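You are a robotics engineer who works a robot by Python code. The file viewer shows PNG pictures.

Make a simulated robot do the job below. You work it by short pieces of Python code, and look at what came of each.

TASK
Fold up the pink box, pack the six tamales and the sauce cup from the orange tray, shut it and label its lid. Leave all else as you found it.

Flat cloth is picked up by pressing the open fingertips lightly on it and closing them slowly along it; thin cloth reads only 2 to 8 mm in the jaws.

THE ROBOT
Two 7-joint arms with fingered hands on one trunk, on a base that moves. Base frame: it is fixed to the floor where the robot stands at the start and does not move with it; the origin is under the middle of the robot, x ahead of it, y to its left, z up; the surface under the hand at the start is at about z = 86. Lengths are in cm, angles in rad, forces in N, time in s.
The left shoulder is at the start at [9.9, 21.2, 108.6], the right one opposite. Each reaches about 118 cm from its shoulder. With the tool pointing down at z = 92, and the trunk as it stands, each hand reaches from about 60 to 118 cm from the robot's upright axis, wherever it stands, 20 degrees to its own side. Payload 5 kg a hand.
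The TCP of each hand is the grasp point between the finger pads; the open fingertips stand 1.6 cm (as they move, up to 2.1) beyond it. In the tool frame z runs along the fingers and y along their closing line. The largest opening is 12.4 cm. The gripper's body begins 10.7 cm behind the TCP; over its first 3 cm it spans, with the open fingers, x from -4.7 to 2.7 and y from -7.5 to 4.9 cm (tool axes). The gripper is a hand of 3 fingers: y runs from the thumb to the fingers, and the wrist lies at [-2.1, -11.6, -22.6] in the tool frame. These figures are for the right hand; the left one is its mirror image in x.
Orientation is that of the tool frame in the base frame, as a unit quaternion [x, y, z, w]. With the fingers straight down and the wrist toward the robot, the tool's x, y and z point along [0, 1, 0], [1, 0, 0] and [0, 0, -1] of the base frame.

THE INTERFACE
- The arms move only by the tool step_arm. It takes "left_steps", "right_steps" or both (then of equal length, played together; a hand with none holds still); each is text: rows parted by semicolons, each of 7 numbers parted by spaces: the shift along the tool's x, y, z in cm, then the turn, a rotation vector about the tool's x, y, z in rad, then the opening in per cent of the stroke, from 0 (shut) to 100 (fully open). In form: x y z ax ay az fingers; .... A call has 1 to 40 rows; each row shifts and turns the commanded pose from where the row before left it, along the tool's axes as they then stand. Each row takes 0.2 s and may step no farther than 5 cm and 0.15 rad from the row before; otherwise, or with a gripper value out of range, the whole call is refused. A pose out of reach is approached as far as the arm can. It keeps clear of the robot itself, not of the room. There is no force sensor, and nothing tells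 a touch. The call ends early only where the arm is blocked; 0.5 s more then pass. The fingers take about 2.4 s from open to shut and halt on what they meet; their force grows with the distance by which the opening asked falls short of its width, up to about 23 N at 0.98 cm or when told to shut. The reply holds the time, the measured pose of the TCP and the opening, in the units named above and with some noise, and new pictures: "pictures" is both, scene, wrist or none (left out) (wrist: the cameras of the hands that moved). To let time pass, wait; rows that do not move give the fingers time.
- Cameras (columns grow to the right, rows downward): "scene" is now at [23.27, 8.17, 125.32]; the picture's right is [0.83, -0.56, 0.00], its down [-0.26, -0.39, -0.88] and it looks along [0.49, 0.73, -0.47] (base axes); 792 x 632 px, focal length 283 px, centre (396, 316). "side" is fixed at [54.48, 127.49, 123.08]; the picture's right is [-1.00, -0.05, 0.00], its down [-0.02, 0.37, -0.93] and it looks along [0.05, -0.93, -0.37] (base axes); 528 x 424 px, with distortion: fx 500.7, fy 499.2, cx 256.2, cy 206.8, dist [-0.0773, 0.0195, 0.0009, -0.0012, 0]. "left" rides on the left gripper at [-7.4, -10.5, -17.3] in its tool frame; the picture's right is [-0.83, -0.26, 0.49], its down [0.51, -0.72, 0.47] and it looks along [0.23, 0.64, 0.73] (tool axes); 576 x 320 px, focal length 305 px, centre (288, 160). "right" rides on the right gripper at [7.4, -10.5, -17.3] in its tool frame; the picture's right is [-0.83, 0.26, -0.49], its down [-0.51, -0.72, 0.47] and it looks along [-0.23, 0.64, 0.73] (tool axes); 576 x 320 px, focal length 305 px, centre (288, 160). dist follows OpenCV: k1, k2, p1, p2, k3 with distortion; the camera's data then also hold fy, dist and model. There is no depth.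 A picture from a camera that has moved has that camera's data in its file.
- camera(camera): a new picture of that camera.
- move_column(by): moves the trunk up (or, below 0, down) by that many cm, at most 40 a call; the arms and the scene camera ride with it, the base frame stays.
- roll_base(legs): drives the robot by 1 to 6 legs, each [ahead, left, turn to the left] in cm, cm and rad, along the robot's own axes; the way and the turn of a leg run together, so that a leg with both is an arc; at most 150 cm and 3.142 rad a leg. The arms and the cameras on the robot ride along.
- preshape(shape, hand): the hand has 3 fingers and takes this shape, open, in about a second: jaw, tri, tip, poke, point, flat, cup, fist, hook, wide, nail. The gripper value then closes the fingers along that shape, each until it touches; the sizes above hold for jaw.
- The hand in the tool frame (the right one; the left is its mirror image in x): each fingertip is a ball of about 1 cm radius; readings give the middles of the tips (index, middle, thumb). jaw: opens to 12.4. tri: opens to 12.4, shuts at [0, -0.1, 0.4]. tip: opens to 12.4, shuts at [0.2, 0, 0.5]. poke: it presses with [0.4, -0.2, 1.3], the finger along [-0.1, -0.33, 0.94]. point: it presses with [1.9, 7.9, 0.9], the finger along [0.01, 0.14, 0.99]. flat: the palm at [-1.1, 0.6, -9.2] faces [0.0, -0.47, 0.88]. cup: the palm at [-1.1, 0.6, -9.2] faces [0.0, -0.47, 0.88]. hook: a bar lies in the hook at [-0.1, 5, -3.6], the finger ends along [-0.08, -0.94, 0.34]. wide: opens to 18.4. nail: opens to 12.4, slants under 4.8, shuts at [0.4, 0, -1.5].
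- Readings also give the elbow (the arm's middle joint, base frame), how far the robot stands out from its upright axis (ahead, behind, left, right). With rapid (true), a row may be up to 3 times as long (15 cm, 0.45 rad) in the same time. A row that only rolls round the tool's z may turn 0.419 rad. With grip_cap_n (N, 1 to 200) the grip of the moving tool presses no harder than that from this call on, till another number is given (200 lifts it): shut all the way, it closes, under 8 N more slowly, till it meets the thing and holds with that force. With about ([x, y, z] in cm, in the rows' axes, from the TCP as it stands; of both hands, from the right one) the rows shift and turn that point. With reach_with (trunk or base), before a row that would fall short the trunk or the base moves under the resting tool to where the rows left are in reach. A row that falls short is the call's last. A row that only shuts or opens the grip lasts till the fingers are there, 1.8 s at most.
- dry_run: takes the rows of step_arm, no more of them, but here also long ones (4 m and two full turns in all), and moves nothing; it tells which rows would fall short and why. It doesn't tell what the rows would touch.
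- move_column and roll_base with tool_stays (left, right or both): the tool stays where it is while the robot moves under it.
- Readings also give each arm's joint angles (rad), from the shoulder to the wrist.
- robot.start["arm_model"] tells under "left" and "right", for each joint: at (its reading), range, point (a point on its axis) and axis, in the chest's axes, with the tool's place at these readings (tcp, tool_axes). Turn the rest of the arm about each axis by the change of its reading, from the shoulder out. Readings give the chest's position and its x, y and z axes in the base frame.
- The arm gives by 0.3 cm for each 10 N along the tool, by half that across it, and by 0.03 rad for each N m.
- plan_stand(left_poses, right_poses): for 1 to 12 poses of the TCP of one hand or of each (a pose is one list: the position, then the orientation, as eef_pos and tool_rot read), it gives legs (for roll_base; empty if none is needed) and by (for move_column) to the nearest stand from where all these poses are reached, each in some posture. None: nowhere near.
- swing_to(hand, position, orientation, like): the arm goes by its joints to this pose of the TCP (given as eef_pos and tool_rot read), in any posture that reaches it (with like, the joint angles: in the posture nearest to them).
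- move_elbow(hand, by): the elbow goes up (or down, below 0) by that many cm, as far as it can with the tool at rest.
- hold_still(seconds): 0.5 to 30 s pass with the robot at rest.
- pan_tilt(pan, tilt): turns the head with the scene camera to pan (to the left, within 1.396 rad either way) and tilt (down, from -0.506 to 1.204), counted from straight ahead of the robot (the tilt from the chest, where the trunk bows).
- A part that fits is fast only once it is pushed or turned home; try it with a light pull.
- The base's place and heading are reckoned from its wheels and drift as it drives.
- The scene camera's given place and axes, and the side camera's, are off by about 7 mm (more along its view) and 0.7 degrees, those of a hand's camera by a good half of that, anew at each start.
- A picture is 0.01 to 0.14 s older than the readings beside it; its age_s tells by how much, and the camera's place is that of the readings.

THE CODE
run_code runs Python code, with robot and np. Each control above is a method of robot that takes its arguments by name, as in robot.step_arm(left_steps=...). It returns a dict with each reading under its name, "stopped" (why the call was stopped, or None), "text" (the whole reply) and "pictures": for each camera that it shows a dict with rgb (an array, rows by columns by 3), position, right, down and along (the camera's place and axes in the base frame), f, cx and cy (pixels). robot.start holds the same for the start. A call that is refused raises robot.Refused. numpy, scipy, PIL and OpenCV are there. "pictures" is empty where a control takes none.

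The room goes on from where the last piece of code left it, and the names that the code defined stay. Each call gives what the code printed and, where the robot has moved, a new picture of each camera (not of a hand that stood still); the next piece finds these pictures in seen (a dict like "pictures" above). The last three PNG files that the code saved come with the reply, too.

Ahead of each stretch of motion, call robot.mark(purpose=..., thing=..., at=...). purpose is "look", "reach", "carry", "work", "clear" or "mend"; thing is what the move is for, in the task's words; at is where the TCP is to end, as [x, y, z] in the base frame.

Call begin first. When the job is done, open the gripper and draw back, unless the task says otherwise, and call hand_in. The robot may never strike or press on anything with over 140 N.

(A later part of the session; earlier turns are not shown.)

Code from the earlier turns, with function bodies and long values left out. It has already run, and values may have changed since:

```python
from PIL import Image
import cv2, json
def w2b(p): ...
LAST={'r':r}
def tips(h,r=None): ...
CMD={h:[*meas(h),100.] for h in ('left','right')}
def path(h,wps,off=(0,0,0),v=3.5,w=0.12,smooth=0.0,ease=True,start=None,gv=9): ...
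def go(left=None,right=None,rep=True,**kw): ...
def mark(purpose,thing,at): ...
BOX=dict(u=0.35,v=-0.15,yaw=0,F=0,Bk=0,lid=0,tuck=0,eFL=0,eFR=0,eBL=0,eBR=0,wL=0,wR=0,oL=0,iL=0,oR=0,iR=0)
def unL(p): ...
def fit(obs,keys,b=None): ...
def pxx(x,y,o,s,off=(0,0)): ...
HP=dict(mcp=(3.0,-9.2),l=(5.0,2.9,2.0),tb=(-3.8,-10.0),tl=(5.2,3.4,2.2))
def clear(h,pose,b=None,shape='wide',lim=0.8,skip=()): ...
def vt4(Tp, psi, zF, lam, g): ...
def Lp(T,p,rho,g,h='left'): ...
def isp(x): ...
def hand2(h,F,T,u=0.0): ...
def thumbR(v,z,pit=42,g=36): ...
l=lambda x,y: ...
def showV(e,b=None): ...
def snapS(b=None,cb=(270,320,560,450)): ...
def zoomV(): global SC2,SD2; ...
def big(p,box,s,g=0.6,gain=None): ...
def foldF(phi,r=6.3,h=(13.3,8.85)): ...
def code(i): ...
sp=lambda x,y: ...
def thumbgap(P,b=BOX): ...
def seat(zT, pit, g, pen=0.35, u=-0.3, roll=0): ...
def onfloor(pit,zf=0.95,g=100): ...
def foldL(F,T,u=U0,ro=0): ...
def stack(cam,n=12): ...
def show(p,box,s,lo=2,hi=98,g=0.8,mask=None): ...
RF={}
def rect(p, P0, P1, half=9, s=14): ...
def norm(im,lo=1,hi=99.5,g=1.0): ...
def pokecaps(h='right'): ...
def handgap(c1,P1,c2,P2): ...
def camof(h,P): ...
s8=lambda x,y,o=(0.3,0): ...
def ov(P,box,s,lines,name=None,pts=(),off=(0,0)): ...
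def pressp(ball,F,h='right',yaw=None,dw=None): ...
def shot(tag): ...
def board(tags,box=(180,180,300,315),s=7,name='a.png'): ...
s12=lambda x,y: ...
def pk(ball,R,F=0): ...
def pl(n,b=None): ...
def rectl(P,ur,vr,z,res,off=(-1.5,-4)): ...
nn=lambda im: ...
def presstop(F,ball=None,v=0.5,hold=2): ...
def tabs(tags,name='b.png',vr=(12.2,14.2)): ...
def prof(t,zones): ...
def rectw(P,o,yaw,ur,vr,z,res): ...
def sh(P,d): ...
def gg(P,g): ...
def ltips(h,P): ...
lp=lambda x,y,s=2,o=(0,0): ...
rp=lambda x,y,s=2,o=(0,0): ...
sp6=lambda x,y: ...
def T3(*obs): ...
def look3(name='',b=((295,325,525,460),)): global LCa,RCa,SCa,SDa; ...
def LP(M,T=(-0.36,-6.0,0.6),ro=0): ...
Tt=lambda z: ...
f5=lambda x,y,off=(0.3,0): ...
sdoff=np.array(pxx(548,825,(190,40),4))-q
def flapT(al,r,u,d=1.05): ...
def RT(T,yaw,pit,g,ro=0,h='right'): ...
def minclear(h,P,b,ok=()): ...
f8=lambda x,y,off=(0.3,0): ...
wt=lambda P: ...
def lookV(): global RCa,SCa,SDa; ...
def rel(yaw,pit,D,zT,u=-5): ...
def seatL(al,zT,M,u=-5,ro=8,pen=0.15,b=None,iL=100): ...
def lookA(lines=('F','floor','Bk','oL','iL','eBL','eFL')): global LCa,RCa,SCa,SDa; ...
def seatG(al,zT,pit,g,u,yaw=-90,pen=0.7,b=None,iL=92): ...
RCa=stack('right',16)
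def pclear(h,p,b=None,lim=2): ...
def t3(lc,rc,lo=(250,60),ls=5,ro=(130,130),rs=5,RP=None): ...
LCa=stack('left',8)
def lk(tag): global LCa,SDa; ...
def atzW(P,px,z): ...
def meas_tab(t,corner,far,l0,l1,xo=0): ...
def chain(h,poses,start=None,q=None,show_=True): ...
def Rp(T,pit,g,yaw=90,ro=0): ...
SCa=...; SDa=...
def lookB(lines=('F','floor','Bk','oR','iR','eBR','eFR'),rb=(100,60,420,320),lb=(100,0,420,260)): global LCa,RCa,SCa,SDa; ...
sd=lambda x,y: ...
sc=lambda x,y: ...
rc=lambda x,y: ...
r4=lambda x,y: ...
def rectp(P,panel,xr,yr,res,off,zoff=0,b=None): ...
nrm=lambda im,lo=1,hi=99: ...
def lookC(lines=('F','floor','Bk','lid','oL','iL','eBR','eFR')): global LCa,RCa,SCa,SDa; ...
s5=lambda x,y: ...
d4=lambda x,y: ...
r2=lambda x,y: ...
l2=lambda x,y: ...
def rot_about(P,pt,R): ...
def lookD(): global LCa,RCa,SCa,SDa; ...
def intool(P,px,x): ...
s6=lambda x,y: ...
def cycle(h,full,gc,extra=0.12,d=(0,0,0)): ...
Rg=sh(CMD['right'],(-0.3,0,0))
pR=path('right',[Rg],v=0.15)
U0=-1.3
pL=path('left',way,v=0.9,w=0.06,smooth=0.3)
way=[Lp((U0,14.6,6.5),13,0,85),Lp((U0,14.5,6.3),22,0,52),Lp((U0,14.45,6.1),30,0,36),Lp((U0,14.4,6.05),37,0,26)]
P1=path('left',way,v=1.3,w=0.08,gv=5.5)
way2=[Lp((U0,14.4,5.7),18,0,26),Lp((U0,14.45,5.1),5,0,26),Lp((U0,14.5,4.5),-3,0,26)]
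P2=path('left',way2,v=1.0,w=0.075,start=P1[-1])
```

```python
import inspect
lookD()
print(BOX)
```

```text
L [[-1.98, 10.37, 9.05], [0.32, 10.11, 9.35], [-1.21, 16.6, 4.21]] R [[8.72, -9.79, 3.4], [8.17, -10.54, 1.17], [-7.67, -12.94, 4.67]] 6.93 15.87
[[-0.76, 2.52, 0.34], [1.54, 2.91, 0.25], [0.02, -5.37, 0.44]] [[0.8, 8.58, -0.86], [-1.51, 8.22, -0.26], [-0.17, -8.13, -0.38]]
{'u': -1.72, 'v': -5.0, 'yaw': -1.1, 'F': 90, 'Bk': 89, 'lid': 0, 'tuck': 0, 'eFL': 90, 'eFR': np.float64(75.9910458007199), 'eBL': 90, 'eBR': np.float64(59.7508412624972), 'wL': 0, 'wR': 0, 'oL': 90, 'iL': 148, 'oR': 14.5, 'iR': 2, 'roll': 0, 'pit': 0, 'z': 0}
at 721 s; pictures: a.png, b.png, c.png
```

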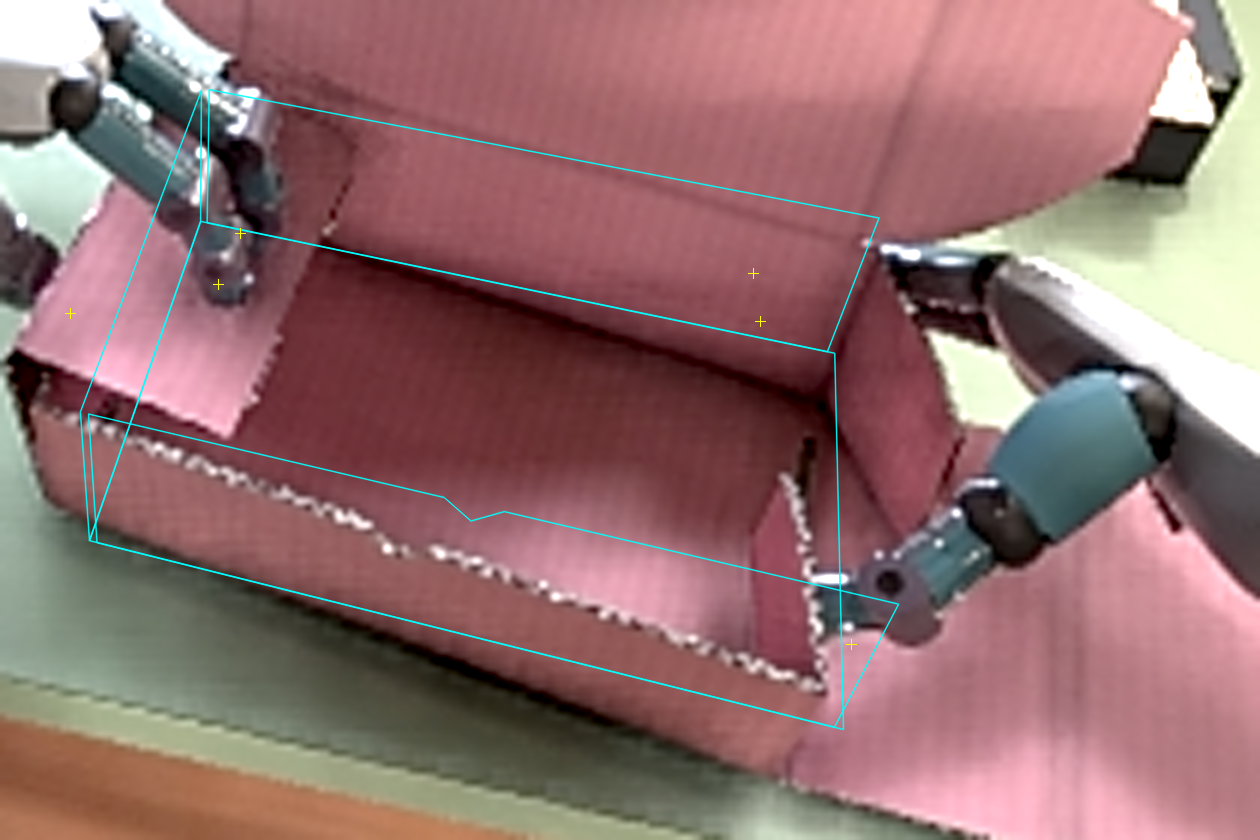

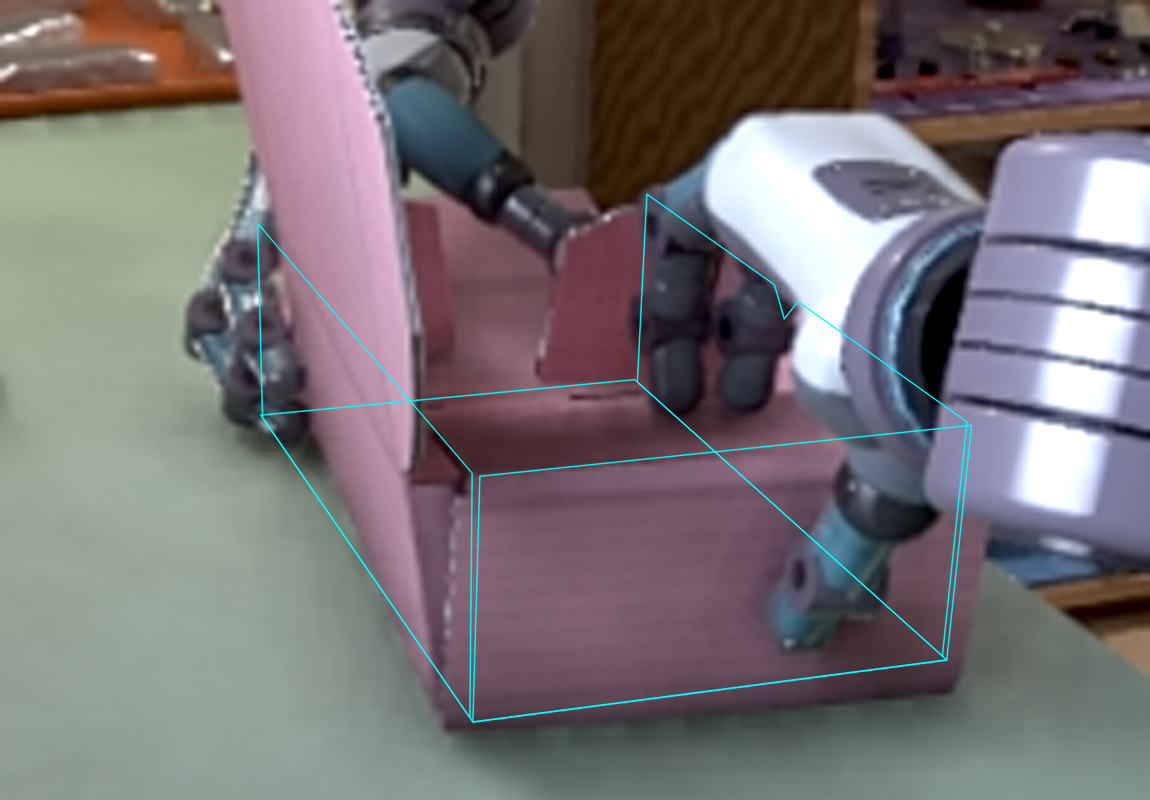

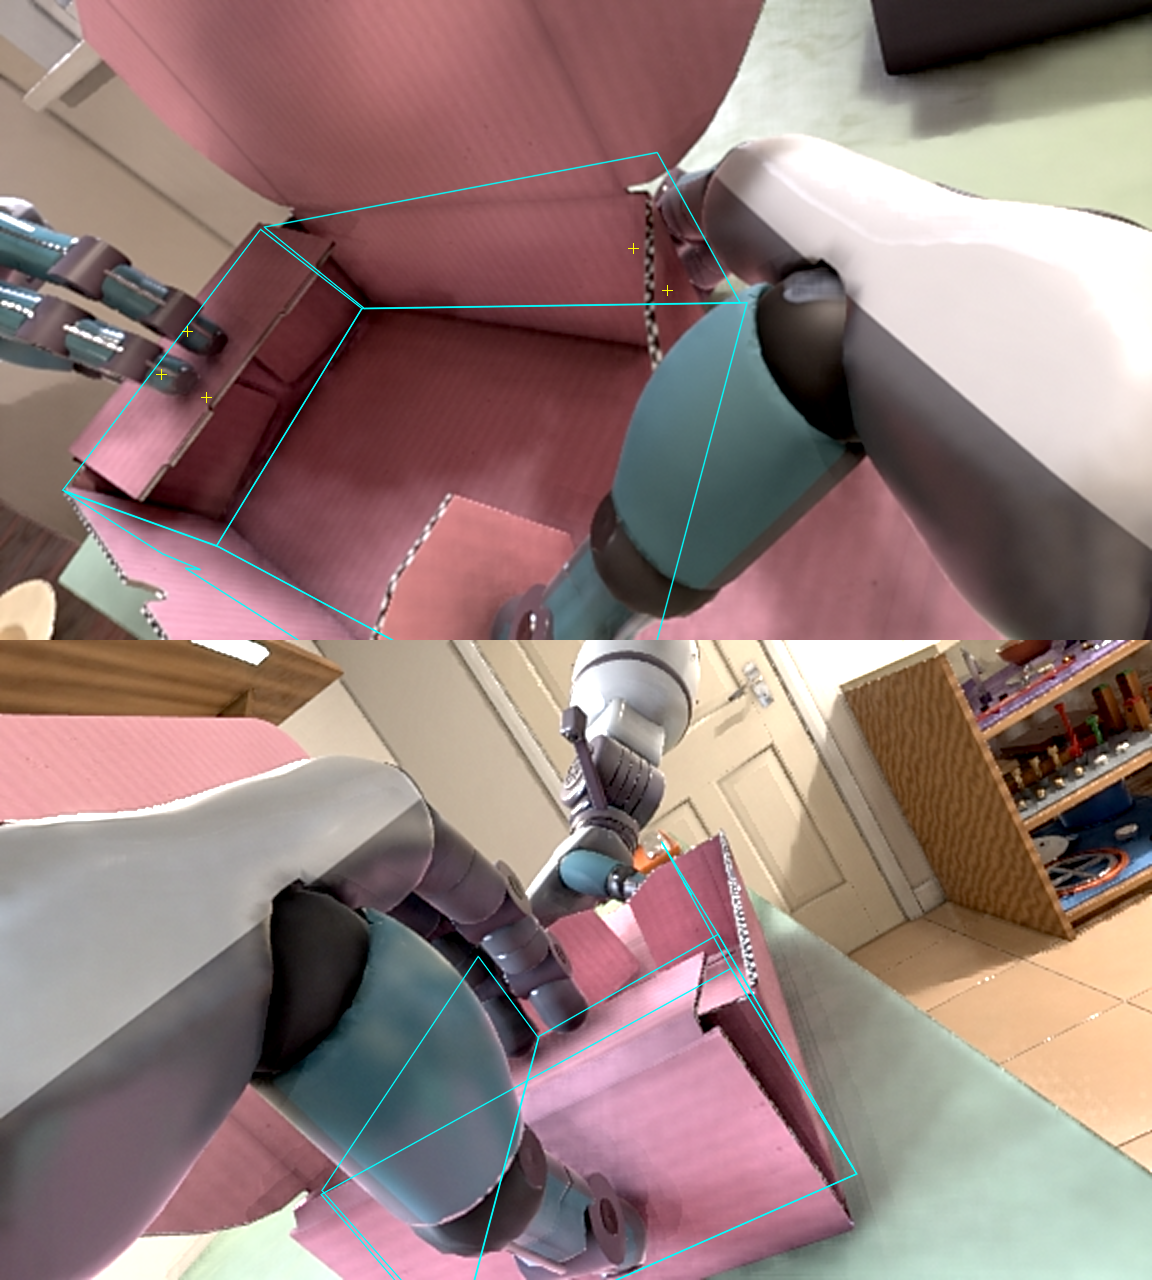

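```python
sc=lambda x,y:pxx(x,y,(365,325),6,(0.3,0));sd=lambda x,y:pxx(x,y,(200,120),5,sdoff);rc=lambda x,y:pxx(x,y,(0,0),2,(-1.5,-4));lc=lambda x,y:pxx(x,y-640,(0,0),2,(-9,-10))
obs=[(SCa,('floor',(-8.2,13.75)),sc(52,502)),(SCa,('floor',(-8.2,-13.6)),sc(790,780)),(SCa,('F',(-8.3,-13.45)),sc(824,690)),(SCa,('F',(-8.3,13.45)),sc(32,403)),(SCa,('Bk',(8.3,-13.45)),sc(868,243)),
(RCa,('Bk',(8.3,-13.45)),rc(648,195)),(RCa,('Bk',(0,-13.45)),rc(655,350)),
(LCa,('floor',(-8.2,13.75)),lc(852,1222)),(LCa,('oL',(-8.2,8.3)),lc(720,1032)),(LCa,('F',(-8.3,13.45)),lc(752,993)),(LCa,('F',(-8.3,-13.45)),lc(722,832)),
(SDa,('floor',(8.2,13.75)),sd(447,728)),(SDa,('floor',(-8.2,13.75)),sd(953,690)),(SDa,('oL',(8.2,8.3)),sd(468,495))]
r=fit(obs,['u','v','yaw','F','Bk','oL']);BOX.update(r);BOX.update(iL=115,eFR=100,eBR=62)
tp=[unL(t) for t in list(tips('left'))+list(tips('right'))]
ln=[pl(n) for n in ('F','floor','Bk','oL','iL','eFR','eBR')]
ov(SCa,(365,325,575,465),6,ln,name='a.png',off=(0.3,0),pts=tp)
ov(SDa,(200,120,430,280),5,ln,name='b.png',off=sdoff)
Image.fromarray(np.vstack([ov(RCa,(0,0,576,320),2,ln,off=(-1.5,-4),pts=tp),ov(LCa,(0,0,576,320),2,ln,off=(-9,-10))])).save('c.png')
print([t.round(2).tolist() for t in tp])
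print(LAST['r']['text'])
```

```text
{'u': -2.6, 'v': -3.4, 'yaw': -8.0, 'F': 83.2, 'Bk': 79.5, 'oL': 84.2} res 27.2
[[-2.11, 8.62, 9.05], [0.2, 8.65, 9.35], [-2.09, 14.91, 4.21], [10.94, -10.1, 3.4], [10.48, -10.91, 1.17], [-4.96, -15.2, 4.67]]
time: 720.5
left_eef_pos: [44.24, 54.28, 93.8]
left_tool_rot: [0.937, 0.147, 0.049, 0.314]
left_gripper_width: 6.93
left_shape: jaw
left_fingertips: [[-0.76, 2.52, 0.34], [1.54, 2.91, 0.25], [0.02, -5.37, 0.44]]
left_joint angles: [0.857, 0.85, -0.555, 1.791, 2.133, -1.129, -1.253]
left_elbow: [-4.44, 82.89, 100.13]
right_eef_pos: [52.78, 32.2, 89.49]
right_tool_rot: [0.472, 0.724, 0.203, -0.46]
right_gripper_width: 15.87
right_shape: wide
right_fingertips: [[0.8, 8.58, -0.86], [-1.51, 8.22, -0.26], [-0.17, -8.13, -0.38]]
right_joint angles: [1.815, 1.084, -2.032, 1.958, -0.169, 0.089, 2.724]
right_elbow: [40.44, -26.33, 123.11]
left joints allow a turn about the tool's z of: [2.269, -0.873]
trunk travel left (down, up): [-47.6, 8.7]
robot x, y, heading: [-8.62, 22.33, 0.327]
stands out: [72.5, 26.0, 65.6, 71.0]
chest position: [-4.58, 23.69, 129.43]
chest axes: [[0.8731, 0.296, -0.3873], [-0.3212, 0.947, -0.0001], [0.3668, 0.1245, 0.9219]]
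head pan, tilt: [0.25, 0.7]
at 721 s; pictures: a.png, b.png, c.png
```

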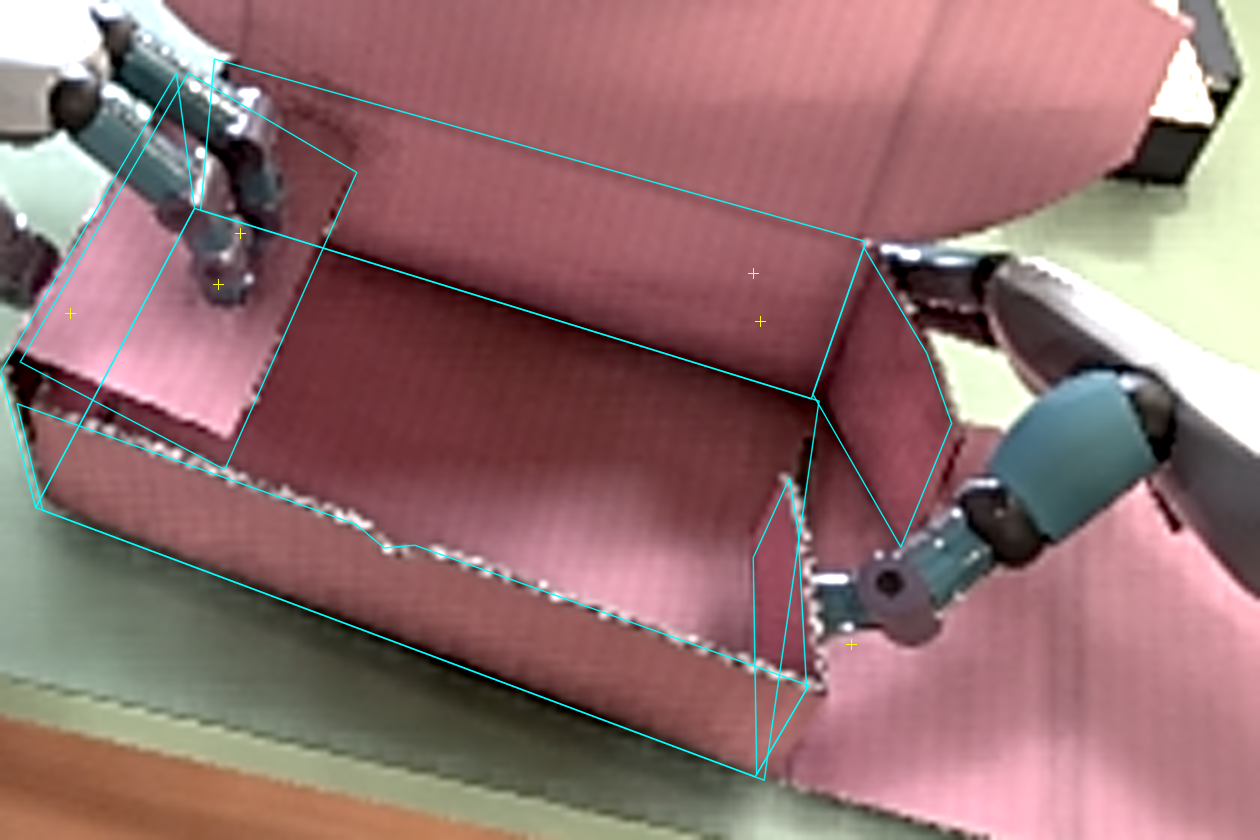

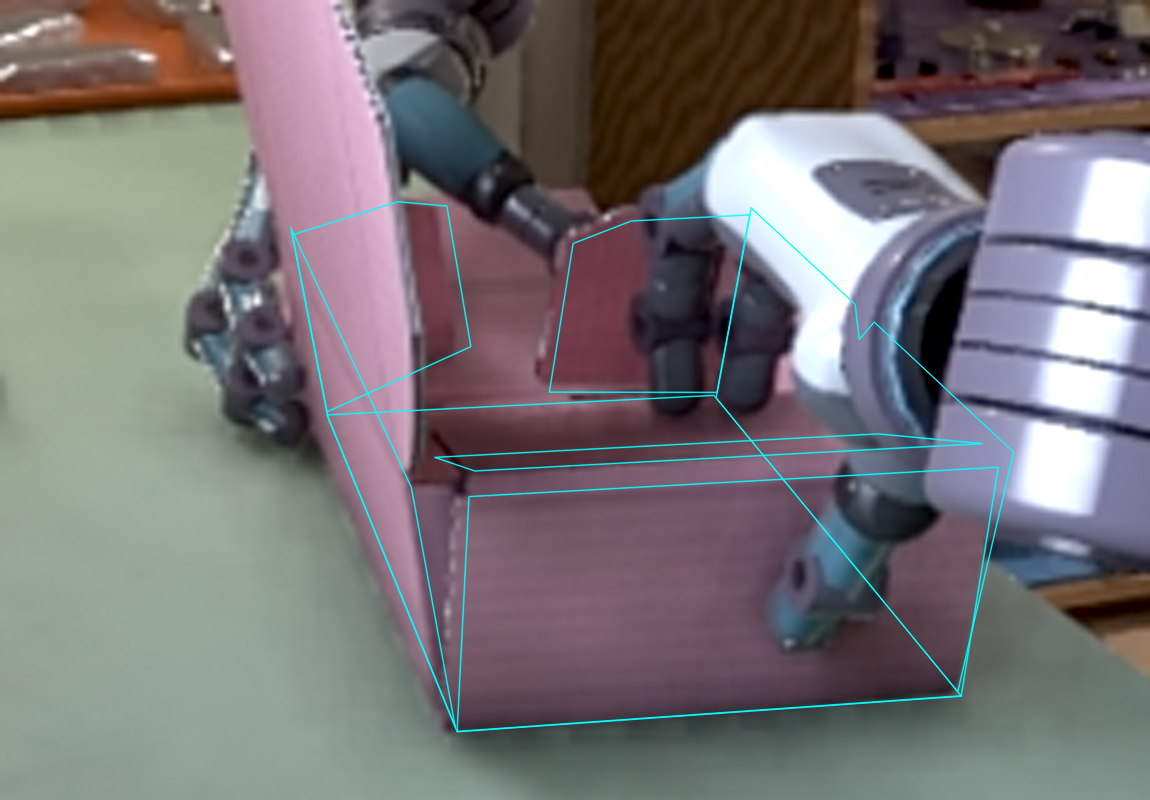

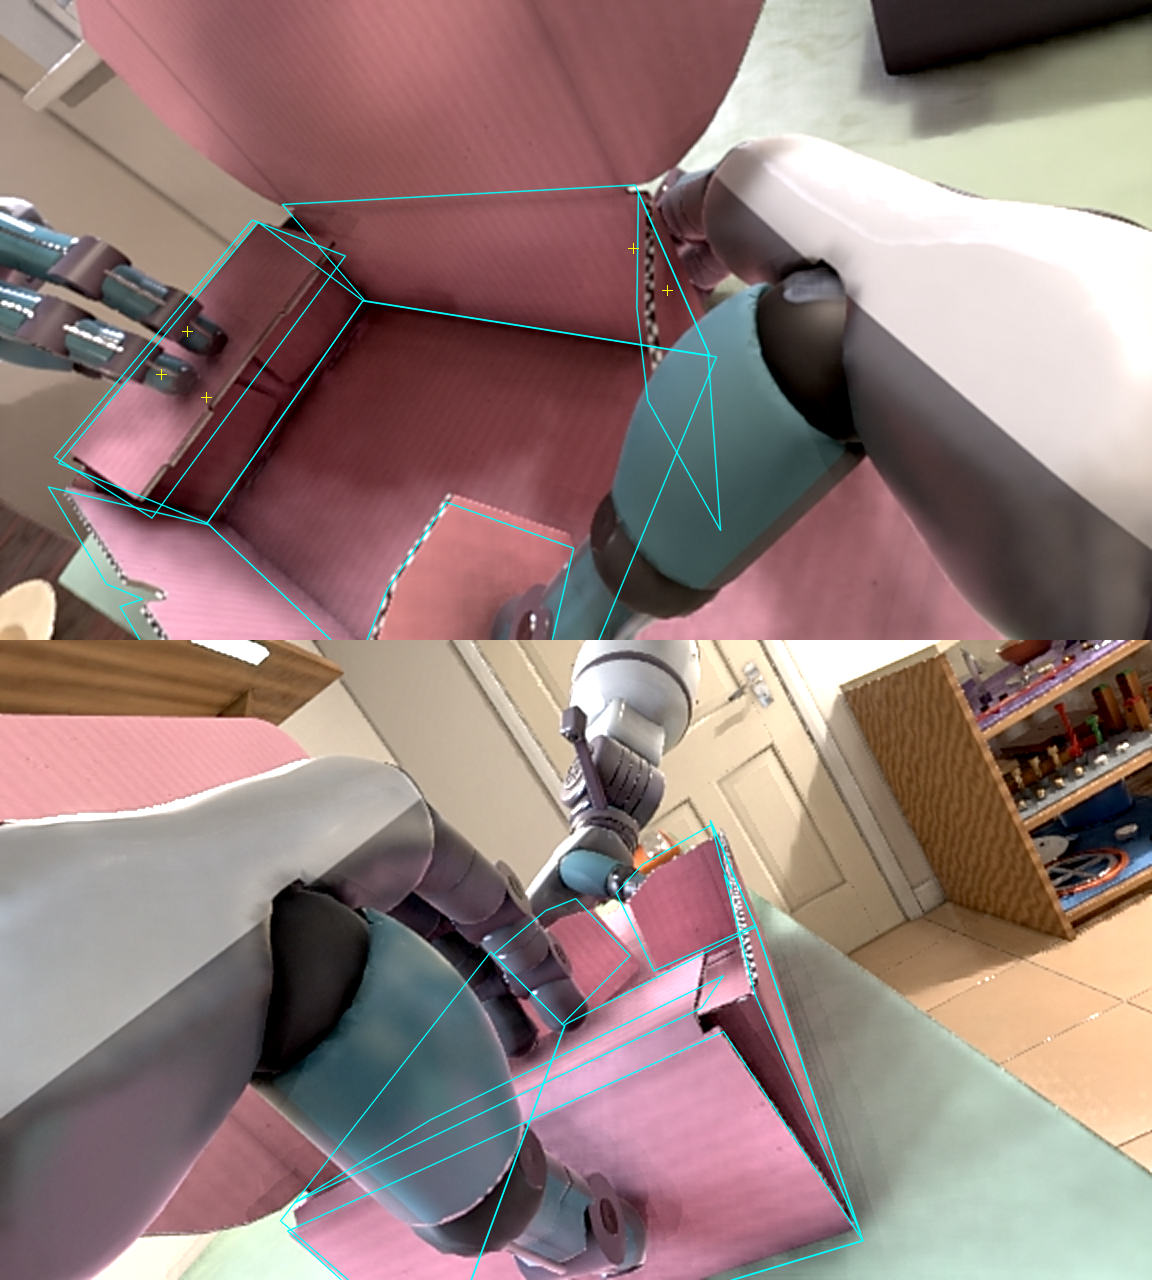

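```python
obs.pop(6)
r=fit(obs,['u','v','yaw','F','Bk','oL']);BOX.update(r);BOX.update(iL=108)
print([unL(t).round(2).tolist() for t in list(tips('left'))+list(tips('right'))])
import linecache,re
ks=[k for k in linecache.cache.keys() if 'piece' in k or 'code' in k or k.startswith('<')]
print(len(ks),ks[-5:])
```

```text
{'u': -2.7, 'v': -4.0, 'yaw': -8.4, 'F': 82.7, 'Bk': 82.2, 'oL': 81.3} res 7.1
[[-2.21, 9.21, 9.05], [0.1, 9.25, 9.35], [-2.23, 15.5, 4.21], [10.95, -9.43, 3.4], [10.5, -10.24, 1.17], [-4.91, -14.63, 4.67]]
438 ['code433', 'code434', 'code435', 'code436', 'code437']
at 721 s; pictures: none, as the robot has not moved
```

```python
out=[]
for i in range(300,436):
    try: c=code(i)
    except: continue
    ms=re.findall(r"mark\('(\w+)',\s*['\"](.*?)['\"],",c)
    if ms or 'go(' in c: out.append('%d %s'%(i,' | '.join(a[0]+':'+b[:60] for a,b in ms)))
print('\n'.join(out)[:7900])
```

```text
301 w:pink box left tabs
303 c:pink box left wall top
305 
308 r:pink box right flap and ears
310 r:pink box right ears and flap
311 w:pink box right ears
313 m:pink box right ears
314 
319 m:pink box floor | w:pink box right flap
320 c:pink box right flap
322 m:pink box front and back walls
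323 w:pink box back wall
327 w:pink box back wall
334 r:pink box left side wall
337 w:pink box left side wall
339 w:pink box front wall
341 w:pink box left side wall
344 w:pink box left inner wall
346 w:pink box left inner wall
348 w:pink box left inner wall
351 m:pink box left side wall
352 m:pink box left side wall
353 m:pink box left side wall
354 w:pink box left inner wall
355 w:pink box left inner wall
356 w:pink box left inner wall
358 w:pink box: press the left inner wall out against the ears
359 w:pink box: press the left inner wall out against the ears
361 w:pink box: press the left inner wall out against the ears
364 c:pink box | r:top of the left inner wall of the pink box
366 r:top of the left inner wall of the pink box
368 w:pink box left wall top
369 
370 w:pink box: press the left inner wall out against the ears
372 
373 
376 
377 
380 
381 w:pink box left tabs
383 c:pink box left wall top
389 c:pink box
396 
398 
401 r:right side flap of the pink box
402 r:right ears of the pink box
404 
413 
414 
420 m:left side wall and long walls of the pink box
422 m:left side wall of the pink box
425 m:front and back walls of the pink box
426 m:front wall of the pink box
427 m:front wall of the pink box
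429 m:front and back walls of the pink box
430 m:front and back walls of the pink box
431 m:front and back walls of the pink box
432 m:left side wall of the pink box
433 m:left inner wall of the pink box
at 721 s; pictures: none, as the robot has not moved
```

```python
for t in ['x0','z0','zb75','zc78','zd']:
    P=RF[t];print(t,P['r']['time'],P['r']['left_gripper_width'],P['r']['left_fingertips'],w2b(P['position']).round(1))
Image.fromarray(show(RF['zd'],(100,120,400,320),4,lo=1,hi=95,g=0.7)).save('a.png')
Image.fromarray(show(RF['zb75'],(100,120,400,320),4,lo=1,hi=95,g=0.7)).save('b.png')
Image.fromarray(show(RF['x0'],(100,120,400,320),4,lo=1,hi=95,g=0.7)).save('c.png')
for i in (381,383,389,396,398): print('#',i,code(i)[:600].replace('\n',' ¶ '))
```

```text
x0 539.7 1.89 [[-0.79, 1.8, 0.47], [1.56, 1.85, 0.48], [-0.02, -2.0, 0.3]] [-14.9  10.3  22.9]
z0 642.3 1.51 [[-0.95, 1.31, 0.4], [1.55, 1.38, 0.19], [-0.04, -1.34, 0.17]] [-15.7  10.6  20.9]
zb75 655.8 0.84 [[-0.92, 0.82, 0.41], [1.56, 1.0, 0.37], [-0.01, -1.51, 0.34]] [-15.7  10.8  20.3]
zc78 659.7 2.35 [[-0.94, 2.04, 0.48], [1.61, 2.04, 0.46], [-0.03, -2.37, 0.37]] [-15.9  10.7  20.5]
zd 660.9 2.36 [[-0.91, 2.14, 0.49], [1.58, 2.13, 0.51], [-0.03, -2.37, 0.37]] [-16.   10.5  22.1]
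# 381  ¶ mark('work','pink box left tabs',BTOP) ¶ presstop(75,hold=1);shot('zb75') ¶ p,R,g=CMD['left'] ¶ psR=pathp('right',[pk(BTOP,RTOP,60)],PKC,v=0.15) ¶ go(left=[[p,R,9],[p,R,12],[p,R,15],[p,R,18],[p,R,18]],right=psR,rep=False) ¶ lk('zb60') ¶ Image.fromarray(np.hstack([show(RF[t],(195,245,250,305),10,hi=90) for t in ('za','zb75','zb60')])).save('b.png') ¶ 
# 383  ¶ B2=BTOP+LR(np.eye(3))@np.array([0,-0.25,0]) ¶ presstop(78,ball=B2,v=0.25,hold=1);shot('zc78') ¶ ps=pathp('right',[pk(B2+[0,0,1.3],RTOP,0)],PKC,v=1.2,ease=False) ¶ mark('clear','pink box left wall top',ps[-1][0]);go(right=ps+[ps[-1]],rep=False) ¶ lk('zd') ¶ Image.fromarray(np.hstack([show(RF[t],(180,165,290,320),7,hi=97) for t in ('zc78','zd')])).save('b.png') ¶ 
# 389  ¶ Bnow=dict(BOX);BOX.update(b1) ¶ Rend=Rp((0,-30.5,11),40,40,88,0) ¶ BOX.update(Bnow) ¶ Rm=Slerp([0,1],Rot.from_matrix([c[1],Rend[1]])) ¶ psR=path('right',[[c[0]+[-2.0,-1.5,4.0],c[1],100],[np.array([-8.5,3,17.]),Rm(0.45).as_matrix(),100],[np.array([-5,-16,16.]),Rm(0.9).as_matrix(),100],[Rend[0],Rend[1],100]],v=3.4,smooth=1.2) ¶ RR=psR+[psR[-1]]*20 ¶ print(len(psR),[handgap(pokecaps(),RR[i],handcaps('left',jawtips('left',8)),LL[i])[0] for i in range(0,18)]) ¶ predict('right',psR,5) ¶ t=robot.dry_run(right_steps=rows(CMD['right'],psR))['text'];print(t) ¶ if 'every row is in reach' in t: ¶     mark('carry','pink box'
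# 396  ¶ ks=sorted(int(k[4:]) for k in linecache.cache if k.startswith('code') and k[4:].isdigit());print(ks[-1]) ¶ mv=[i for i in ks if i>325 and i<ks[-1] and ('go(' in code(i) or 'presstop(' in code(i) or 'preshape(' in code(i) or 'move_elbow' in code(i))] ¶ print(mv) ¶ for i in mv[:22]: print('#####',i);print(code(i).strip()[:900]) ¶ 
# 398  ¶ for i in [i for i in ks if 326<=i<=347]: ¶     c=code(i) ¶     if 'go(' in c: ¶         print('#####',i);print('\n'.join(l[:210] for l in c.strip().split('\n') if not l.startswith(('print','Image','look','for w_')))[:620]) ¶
at 721 s; pictures: a.png, b.png, c.png
```

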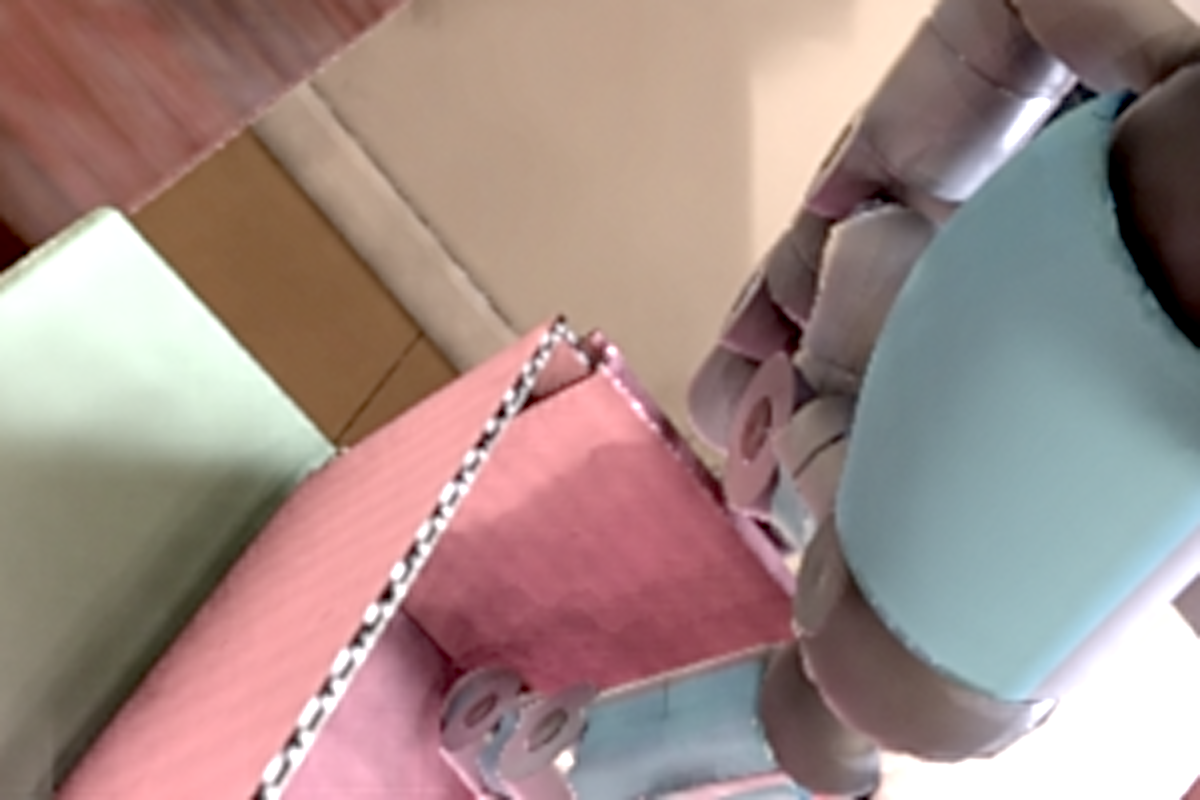

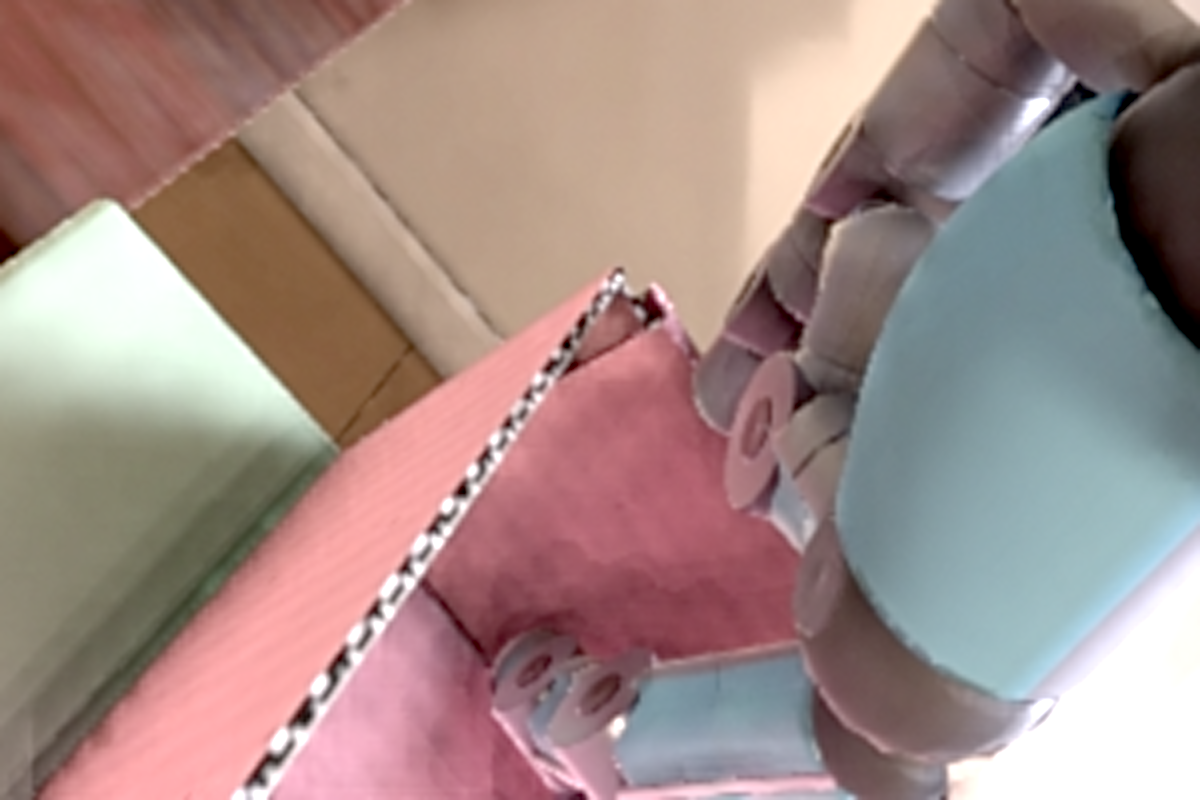

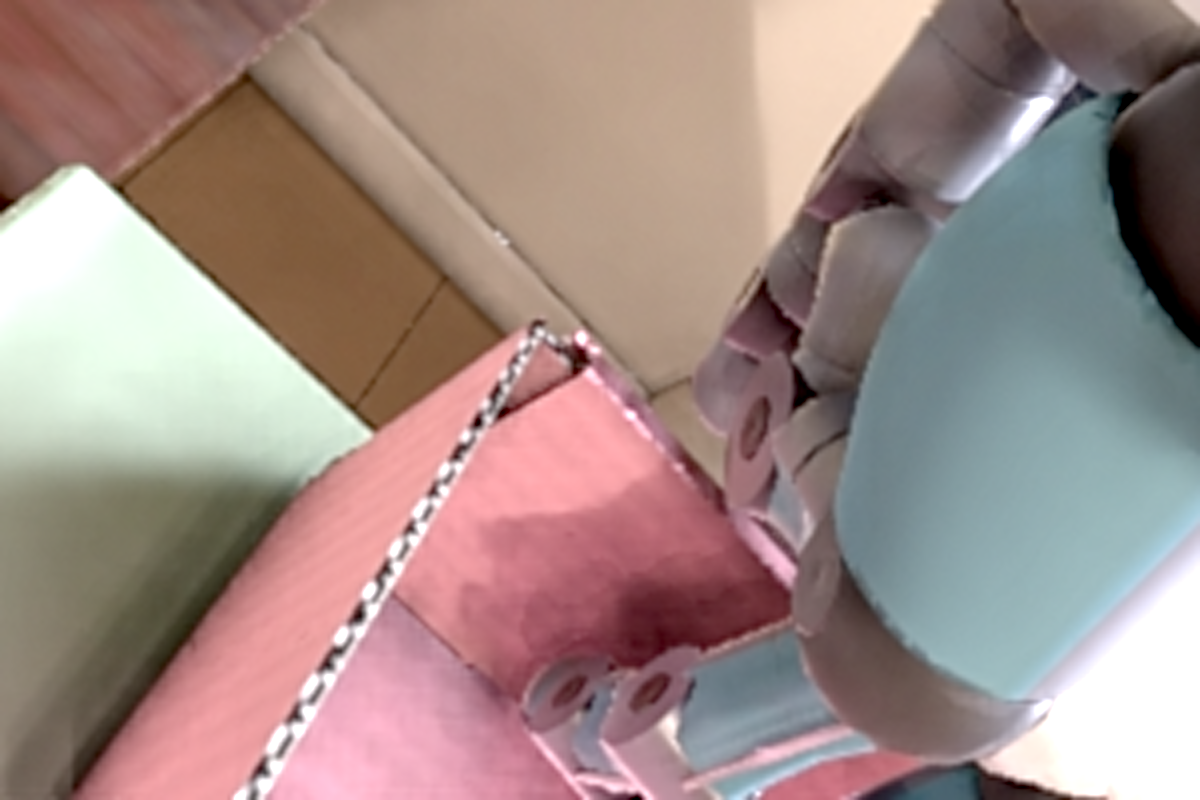

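```python
tiles=[]
for t in ['z40','z22b','z0','zo','z12','z45','z75','za','zb75','zb60','zc78','zd']:
    P=RF[t]
    tl=show(P,(185,250,240,305),6,lo=1,hi=88,g=0.7).copy();cv2.putText(tl,t+' w%.2f'%P['r']['left_gripper_width'],(3,18),0,0.6,(255,255,0),2);tiles.append(tl)
Image.fromarray(np.vstack([np.hstack(tiles[i:i+4]) for i in range(0,12,4)])).save('a.png')
tiles=[]
for t in ['v0','v40','v80','w45','w30','w20','w12','w12b','x0','y0','y40','y55']:
    P=RF[t]
    tl=show(P,(185,250,240,305),6,lo=1,hi=88,g=0.7).copy();cv2.putText(tl,t+' w%.2f'%P['r']['left_gripper_width'],(3,18),0,0.6,(255,255,0),2);tiles.append(tl)
Image.fromarray(np.vstack([np.hstack(tiles[i:i+4]) for i in range(0,12,4)])).save('b.png')
tiles=[]
for t in ['h','q20','q50','s6','s3','s0','t50','t80','u6','e0','e2','e4']:
    P=RF[t]
    tl=cv2.resize(show(P,(130,130,320,320),2,lo=1,hi=92,g=0.7),(330,330)).copy();cv2.putText(tl,t+' w%.2f'%P['r']['left_gripper_width'],(3,18),0,0.6,(255,255,0),2);tiles.append(tl)
Image.fromarray(np.vstack([np.hstack(tiles[i:i+4]) for i in range(0,12,4)])).save('c.png')
print({t:RF[t]['r']['time'] for t in RF if 'r' in RF[t]})
```

```text
Traceback (most recent call last):
  File "code442", line 14, in <module>
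    tl=cv2.resize(show(P,(130,130,320,320),2,lo=1,hi=92,g=0.7),(330,330)).copy();cv2.putText(tl,t+' w%.2f'%P['r']['left_gripper_width'],(3,18),0,0.6,(255,255,0),2);tiles.append(tl)
                                                                                                           ~^^^^^
KeyError: 'r'
at 721 s; pictures: a.png, b.png
```

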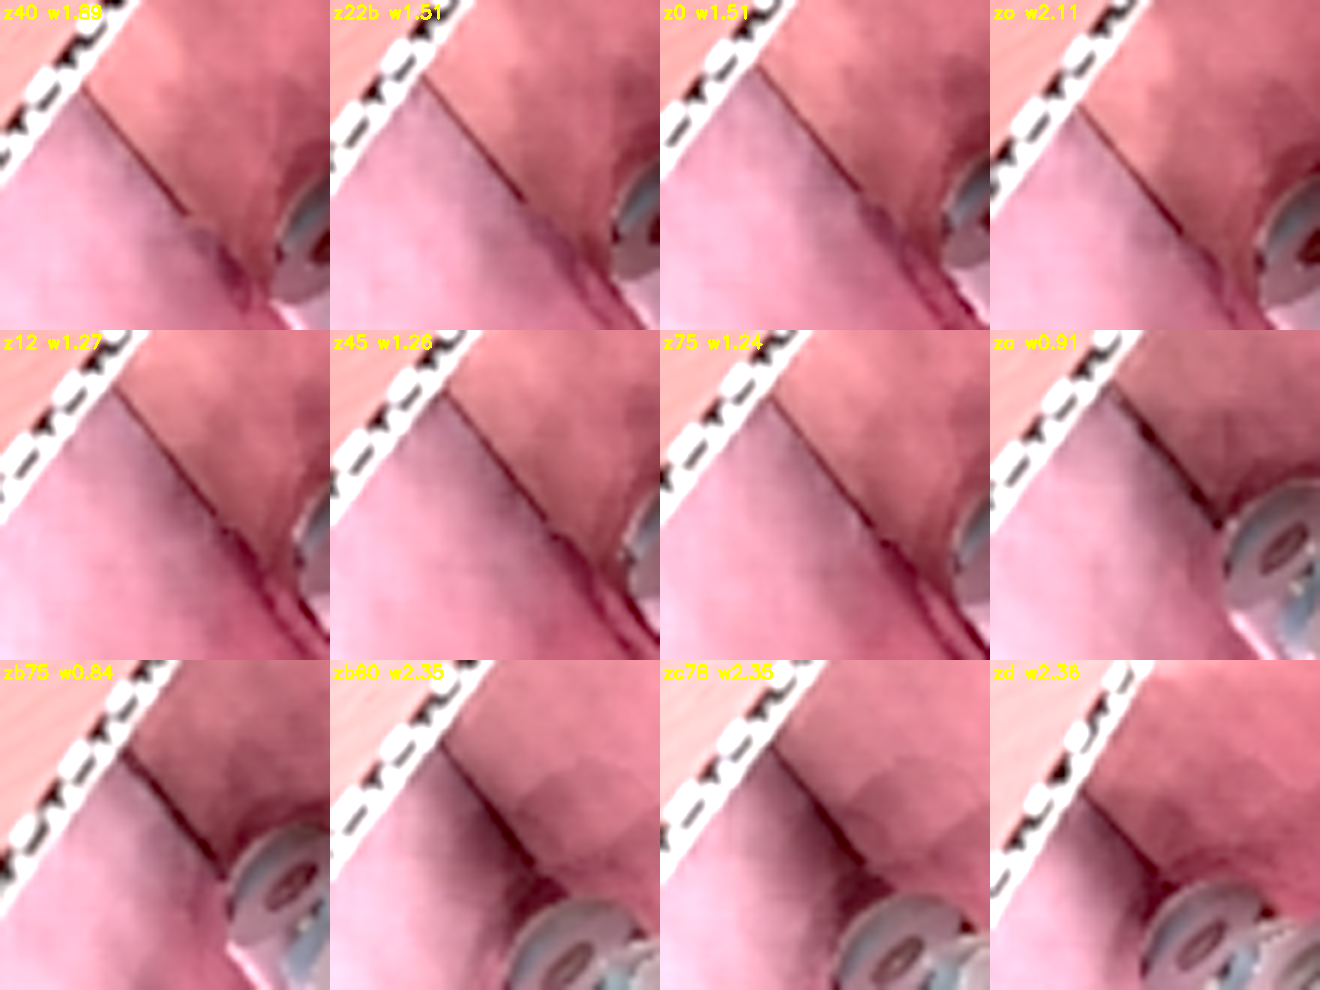

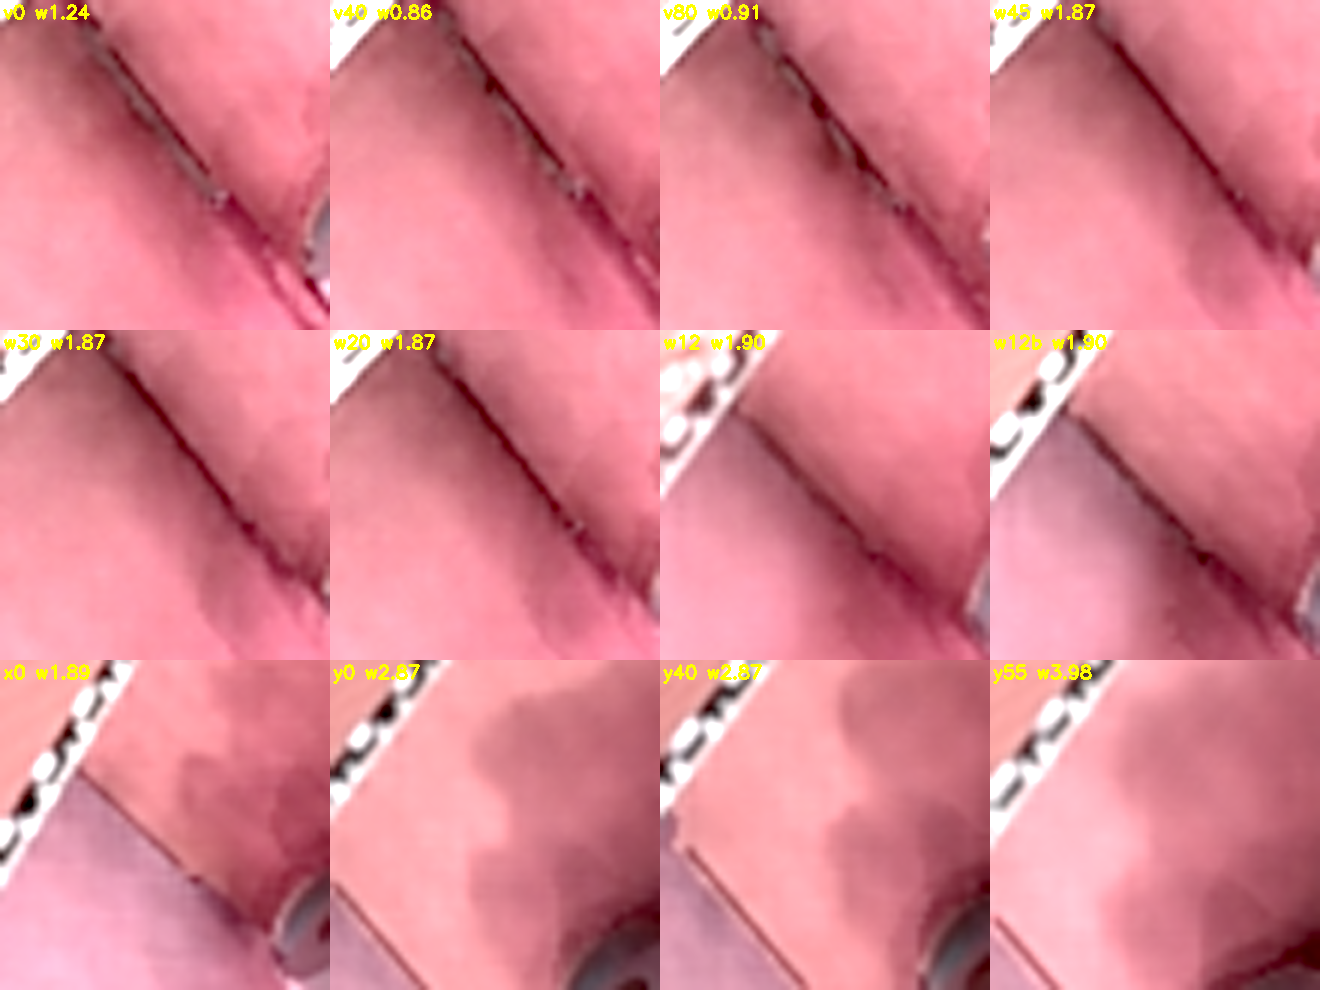

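```python
out=[]
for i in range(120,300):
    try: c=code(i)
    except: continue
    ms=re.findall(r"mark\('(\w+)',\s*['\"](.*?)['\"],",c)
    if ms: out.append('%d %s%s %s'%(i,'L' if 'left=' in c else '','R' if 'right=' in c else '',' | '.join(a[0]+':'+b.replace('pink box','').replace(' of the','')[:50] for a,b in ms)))
print('\n'.join(out)[:7900])
```

```text
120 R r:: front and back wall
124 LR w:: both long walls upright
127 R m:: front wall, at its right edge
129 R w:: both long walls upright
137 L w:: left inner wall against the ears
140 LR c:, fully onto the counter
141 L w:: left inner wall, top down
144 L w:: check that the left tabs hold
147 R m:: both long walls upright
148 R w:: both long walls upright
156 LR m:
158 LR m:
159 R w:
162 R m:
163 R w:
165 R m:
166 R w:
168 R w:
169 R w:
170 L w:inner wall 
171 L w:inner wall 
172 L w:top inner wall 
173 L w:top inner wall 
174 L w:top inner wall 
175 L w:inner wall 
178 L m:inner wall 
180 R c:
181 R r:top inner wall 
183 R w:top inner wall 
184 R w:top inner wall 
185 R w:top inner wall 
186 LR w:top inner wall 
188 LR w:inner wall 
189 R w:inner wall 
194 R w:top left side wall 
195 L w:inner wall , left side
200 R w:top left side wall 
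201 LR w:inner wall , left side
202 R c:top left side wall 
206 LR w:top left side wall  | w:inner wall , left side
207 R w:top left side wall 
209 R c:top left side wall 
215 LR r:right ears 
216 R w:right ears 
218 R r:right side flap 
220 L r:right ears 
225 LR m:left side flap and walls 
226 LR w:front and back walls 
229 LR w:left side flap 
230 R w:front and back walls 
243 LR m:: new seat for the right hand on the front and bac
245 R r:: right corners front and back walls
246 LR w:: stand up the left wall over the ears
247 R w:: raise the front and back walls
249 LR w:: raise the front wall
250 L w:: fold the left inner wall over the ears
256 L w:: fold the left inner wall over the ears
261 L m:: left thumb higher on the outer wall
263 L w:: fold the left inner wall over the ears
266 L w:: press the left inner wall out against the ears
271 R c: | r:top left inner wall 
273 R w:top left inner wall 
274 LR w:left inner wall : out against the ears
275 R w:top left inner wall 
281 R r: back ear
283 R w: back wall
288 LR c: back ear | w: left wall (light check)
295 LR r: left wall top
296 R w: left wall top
at 721 s; pictures: none, as the robot has not moved
```

```python
print(HP)
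BOX.update(eFR=85,eBR=62)
print('now',wt(CMD['right']),[unL(t).round(2).tolist() for t in tips('right')])
def seatV(zT,psi,zF,lam,g=100,pen=0.0,b=None,pf=None):
    b=b or BOX;pf=pen if pf is None else pf
    def gaps(x):
        V=vt4((x[0],x[1],zT),psi,zF,lam,g);c=clear('right',V,b,lim=5)
        return V,min(v for k,v in c.items() if k.startswith('th') and k.endswith('-F')),min(v for k,v in c.items() if k[0]=='f' and k.endswith('-Bk'))
    x=np.array([-9.7,-14.3])
    for _ in range(30):
        V,a,c=gaps(x);x[0]-=0.7*(c-0.13+pf);x[1]+=0.7*(a-0.13+pen)
    return V,x,a,c
for zT,zF in ((5.5,4.6),(4.5,3.6)):
  for psi in (2,4,6,8):
    V,x,a,c=seatV(zT,psi,zF,59);print(zT,psi,x.round(2),a,c,wt(V),{k:v for k,v in clear('right',V,lim=0.6).items() if k[-2:] not in('-F','Bk')})
```

```text
{'mcp': (4.6, -8.8), 'l': (5.6, 3.0, 2.2), 'tb': (-3.8, -10.0), 'tl': (5.2, 3.4, 2.2)}
now [[10.21, -8.54, 3.14], [10.33, -9.79, 1.02], [-5.37, -14.17, 4.79]] [[10.95, -9.43, 3.4], [10.5, -10.24, 1.17], [-4.91, -14.63, 4.67]]
5.5 2 [ -9.99 -14.27] 0.13 0.13 [[10.25, -12.97, 5.77], [10.27, -14.24, 3.67], [-10.01, -14.17, 5.62]] {'f0-eBR': 0.28, 'th1-eFR': 0.51, 'th2-eFR': 0.09}
5.5 4 [ -9.94 -14.31] 0.13 0.13 [[10.25, -12.3, 5.77], [10.31, -13.57, 3.67], [-9.96, -14.22, 5.62]] {'f0-eBR': 0.4, 'f1-eBR': 0.55, 'th1-eFR': 0.48, 'th2-eFR': 0.08}
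5.5 6 [ -9.86 -14.38] 0.13 0.13 [[10.25, -11.66, 5.77], [10.36, -12.93, 3.67], [-9.88, -14.28, 5.62]] {'f0-wR': 0.36, 'f0-eBR': 0.46, 'th1-eFR': 0.47, 'th2-eFR': 0.08}
5.5 8 [ -9.76 -14.44] 0.13 0.13 [[10.25, -11.03, 5.77], [10.4, -12.28, 3.67], [-9.78, -14.34, 5.62]] {'f0-wR': -0.01, 'f0-eBR': 0.44, 'th1-eFR': 0.46, 'th2-eFR': 0.07}
4.5 2 [-10.13 -14.09] 0.13 0.13 [[10.11, -12.79, 4.77], [10.13, -14.05, 2.67], [-10.15, -13.99, 4.62]] {'f0-eBR': 0.3, 'f1-eBR': 0.58, 'th1-eFR': 0.35, 'th2-eFR': 0.09}
4.5 4 [-10.08 -14.15] 0.13 0.13 [[10.12, -12.14, 4.77], [10.17, -13.41, 2.67], [-10.09, -14.05, 4.62]] {'f0-eBR': 0.43, 'f1-eBR': 0.56, 'th1-eFR': 0.34, 'th2-eFR': 0.08}
4.5 6 [-10.   -14.23] 0.13 0.13 [[10.11, -11.52, 4.77], [10.22, -12.78, 2.67], [-10.02, -14.13, 4.62]] {'f0-eBR': 0.43, 'th1-eFR': 0.35, 'th2-eFR': 0.08}
4.5 8 [ -9.9  -14.31] 0.13 0.13 [[10.12, -10.89, 4.77], [10.26, -12.15, 2.67], [-9.91, -14.21, 4.62]] {'f0-eBR': 0.43, 'th1-eFR': 0.35, 'th2-eFR': 0.07}
at 721 s; pictures: none, as the robot has not moved
```

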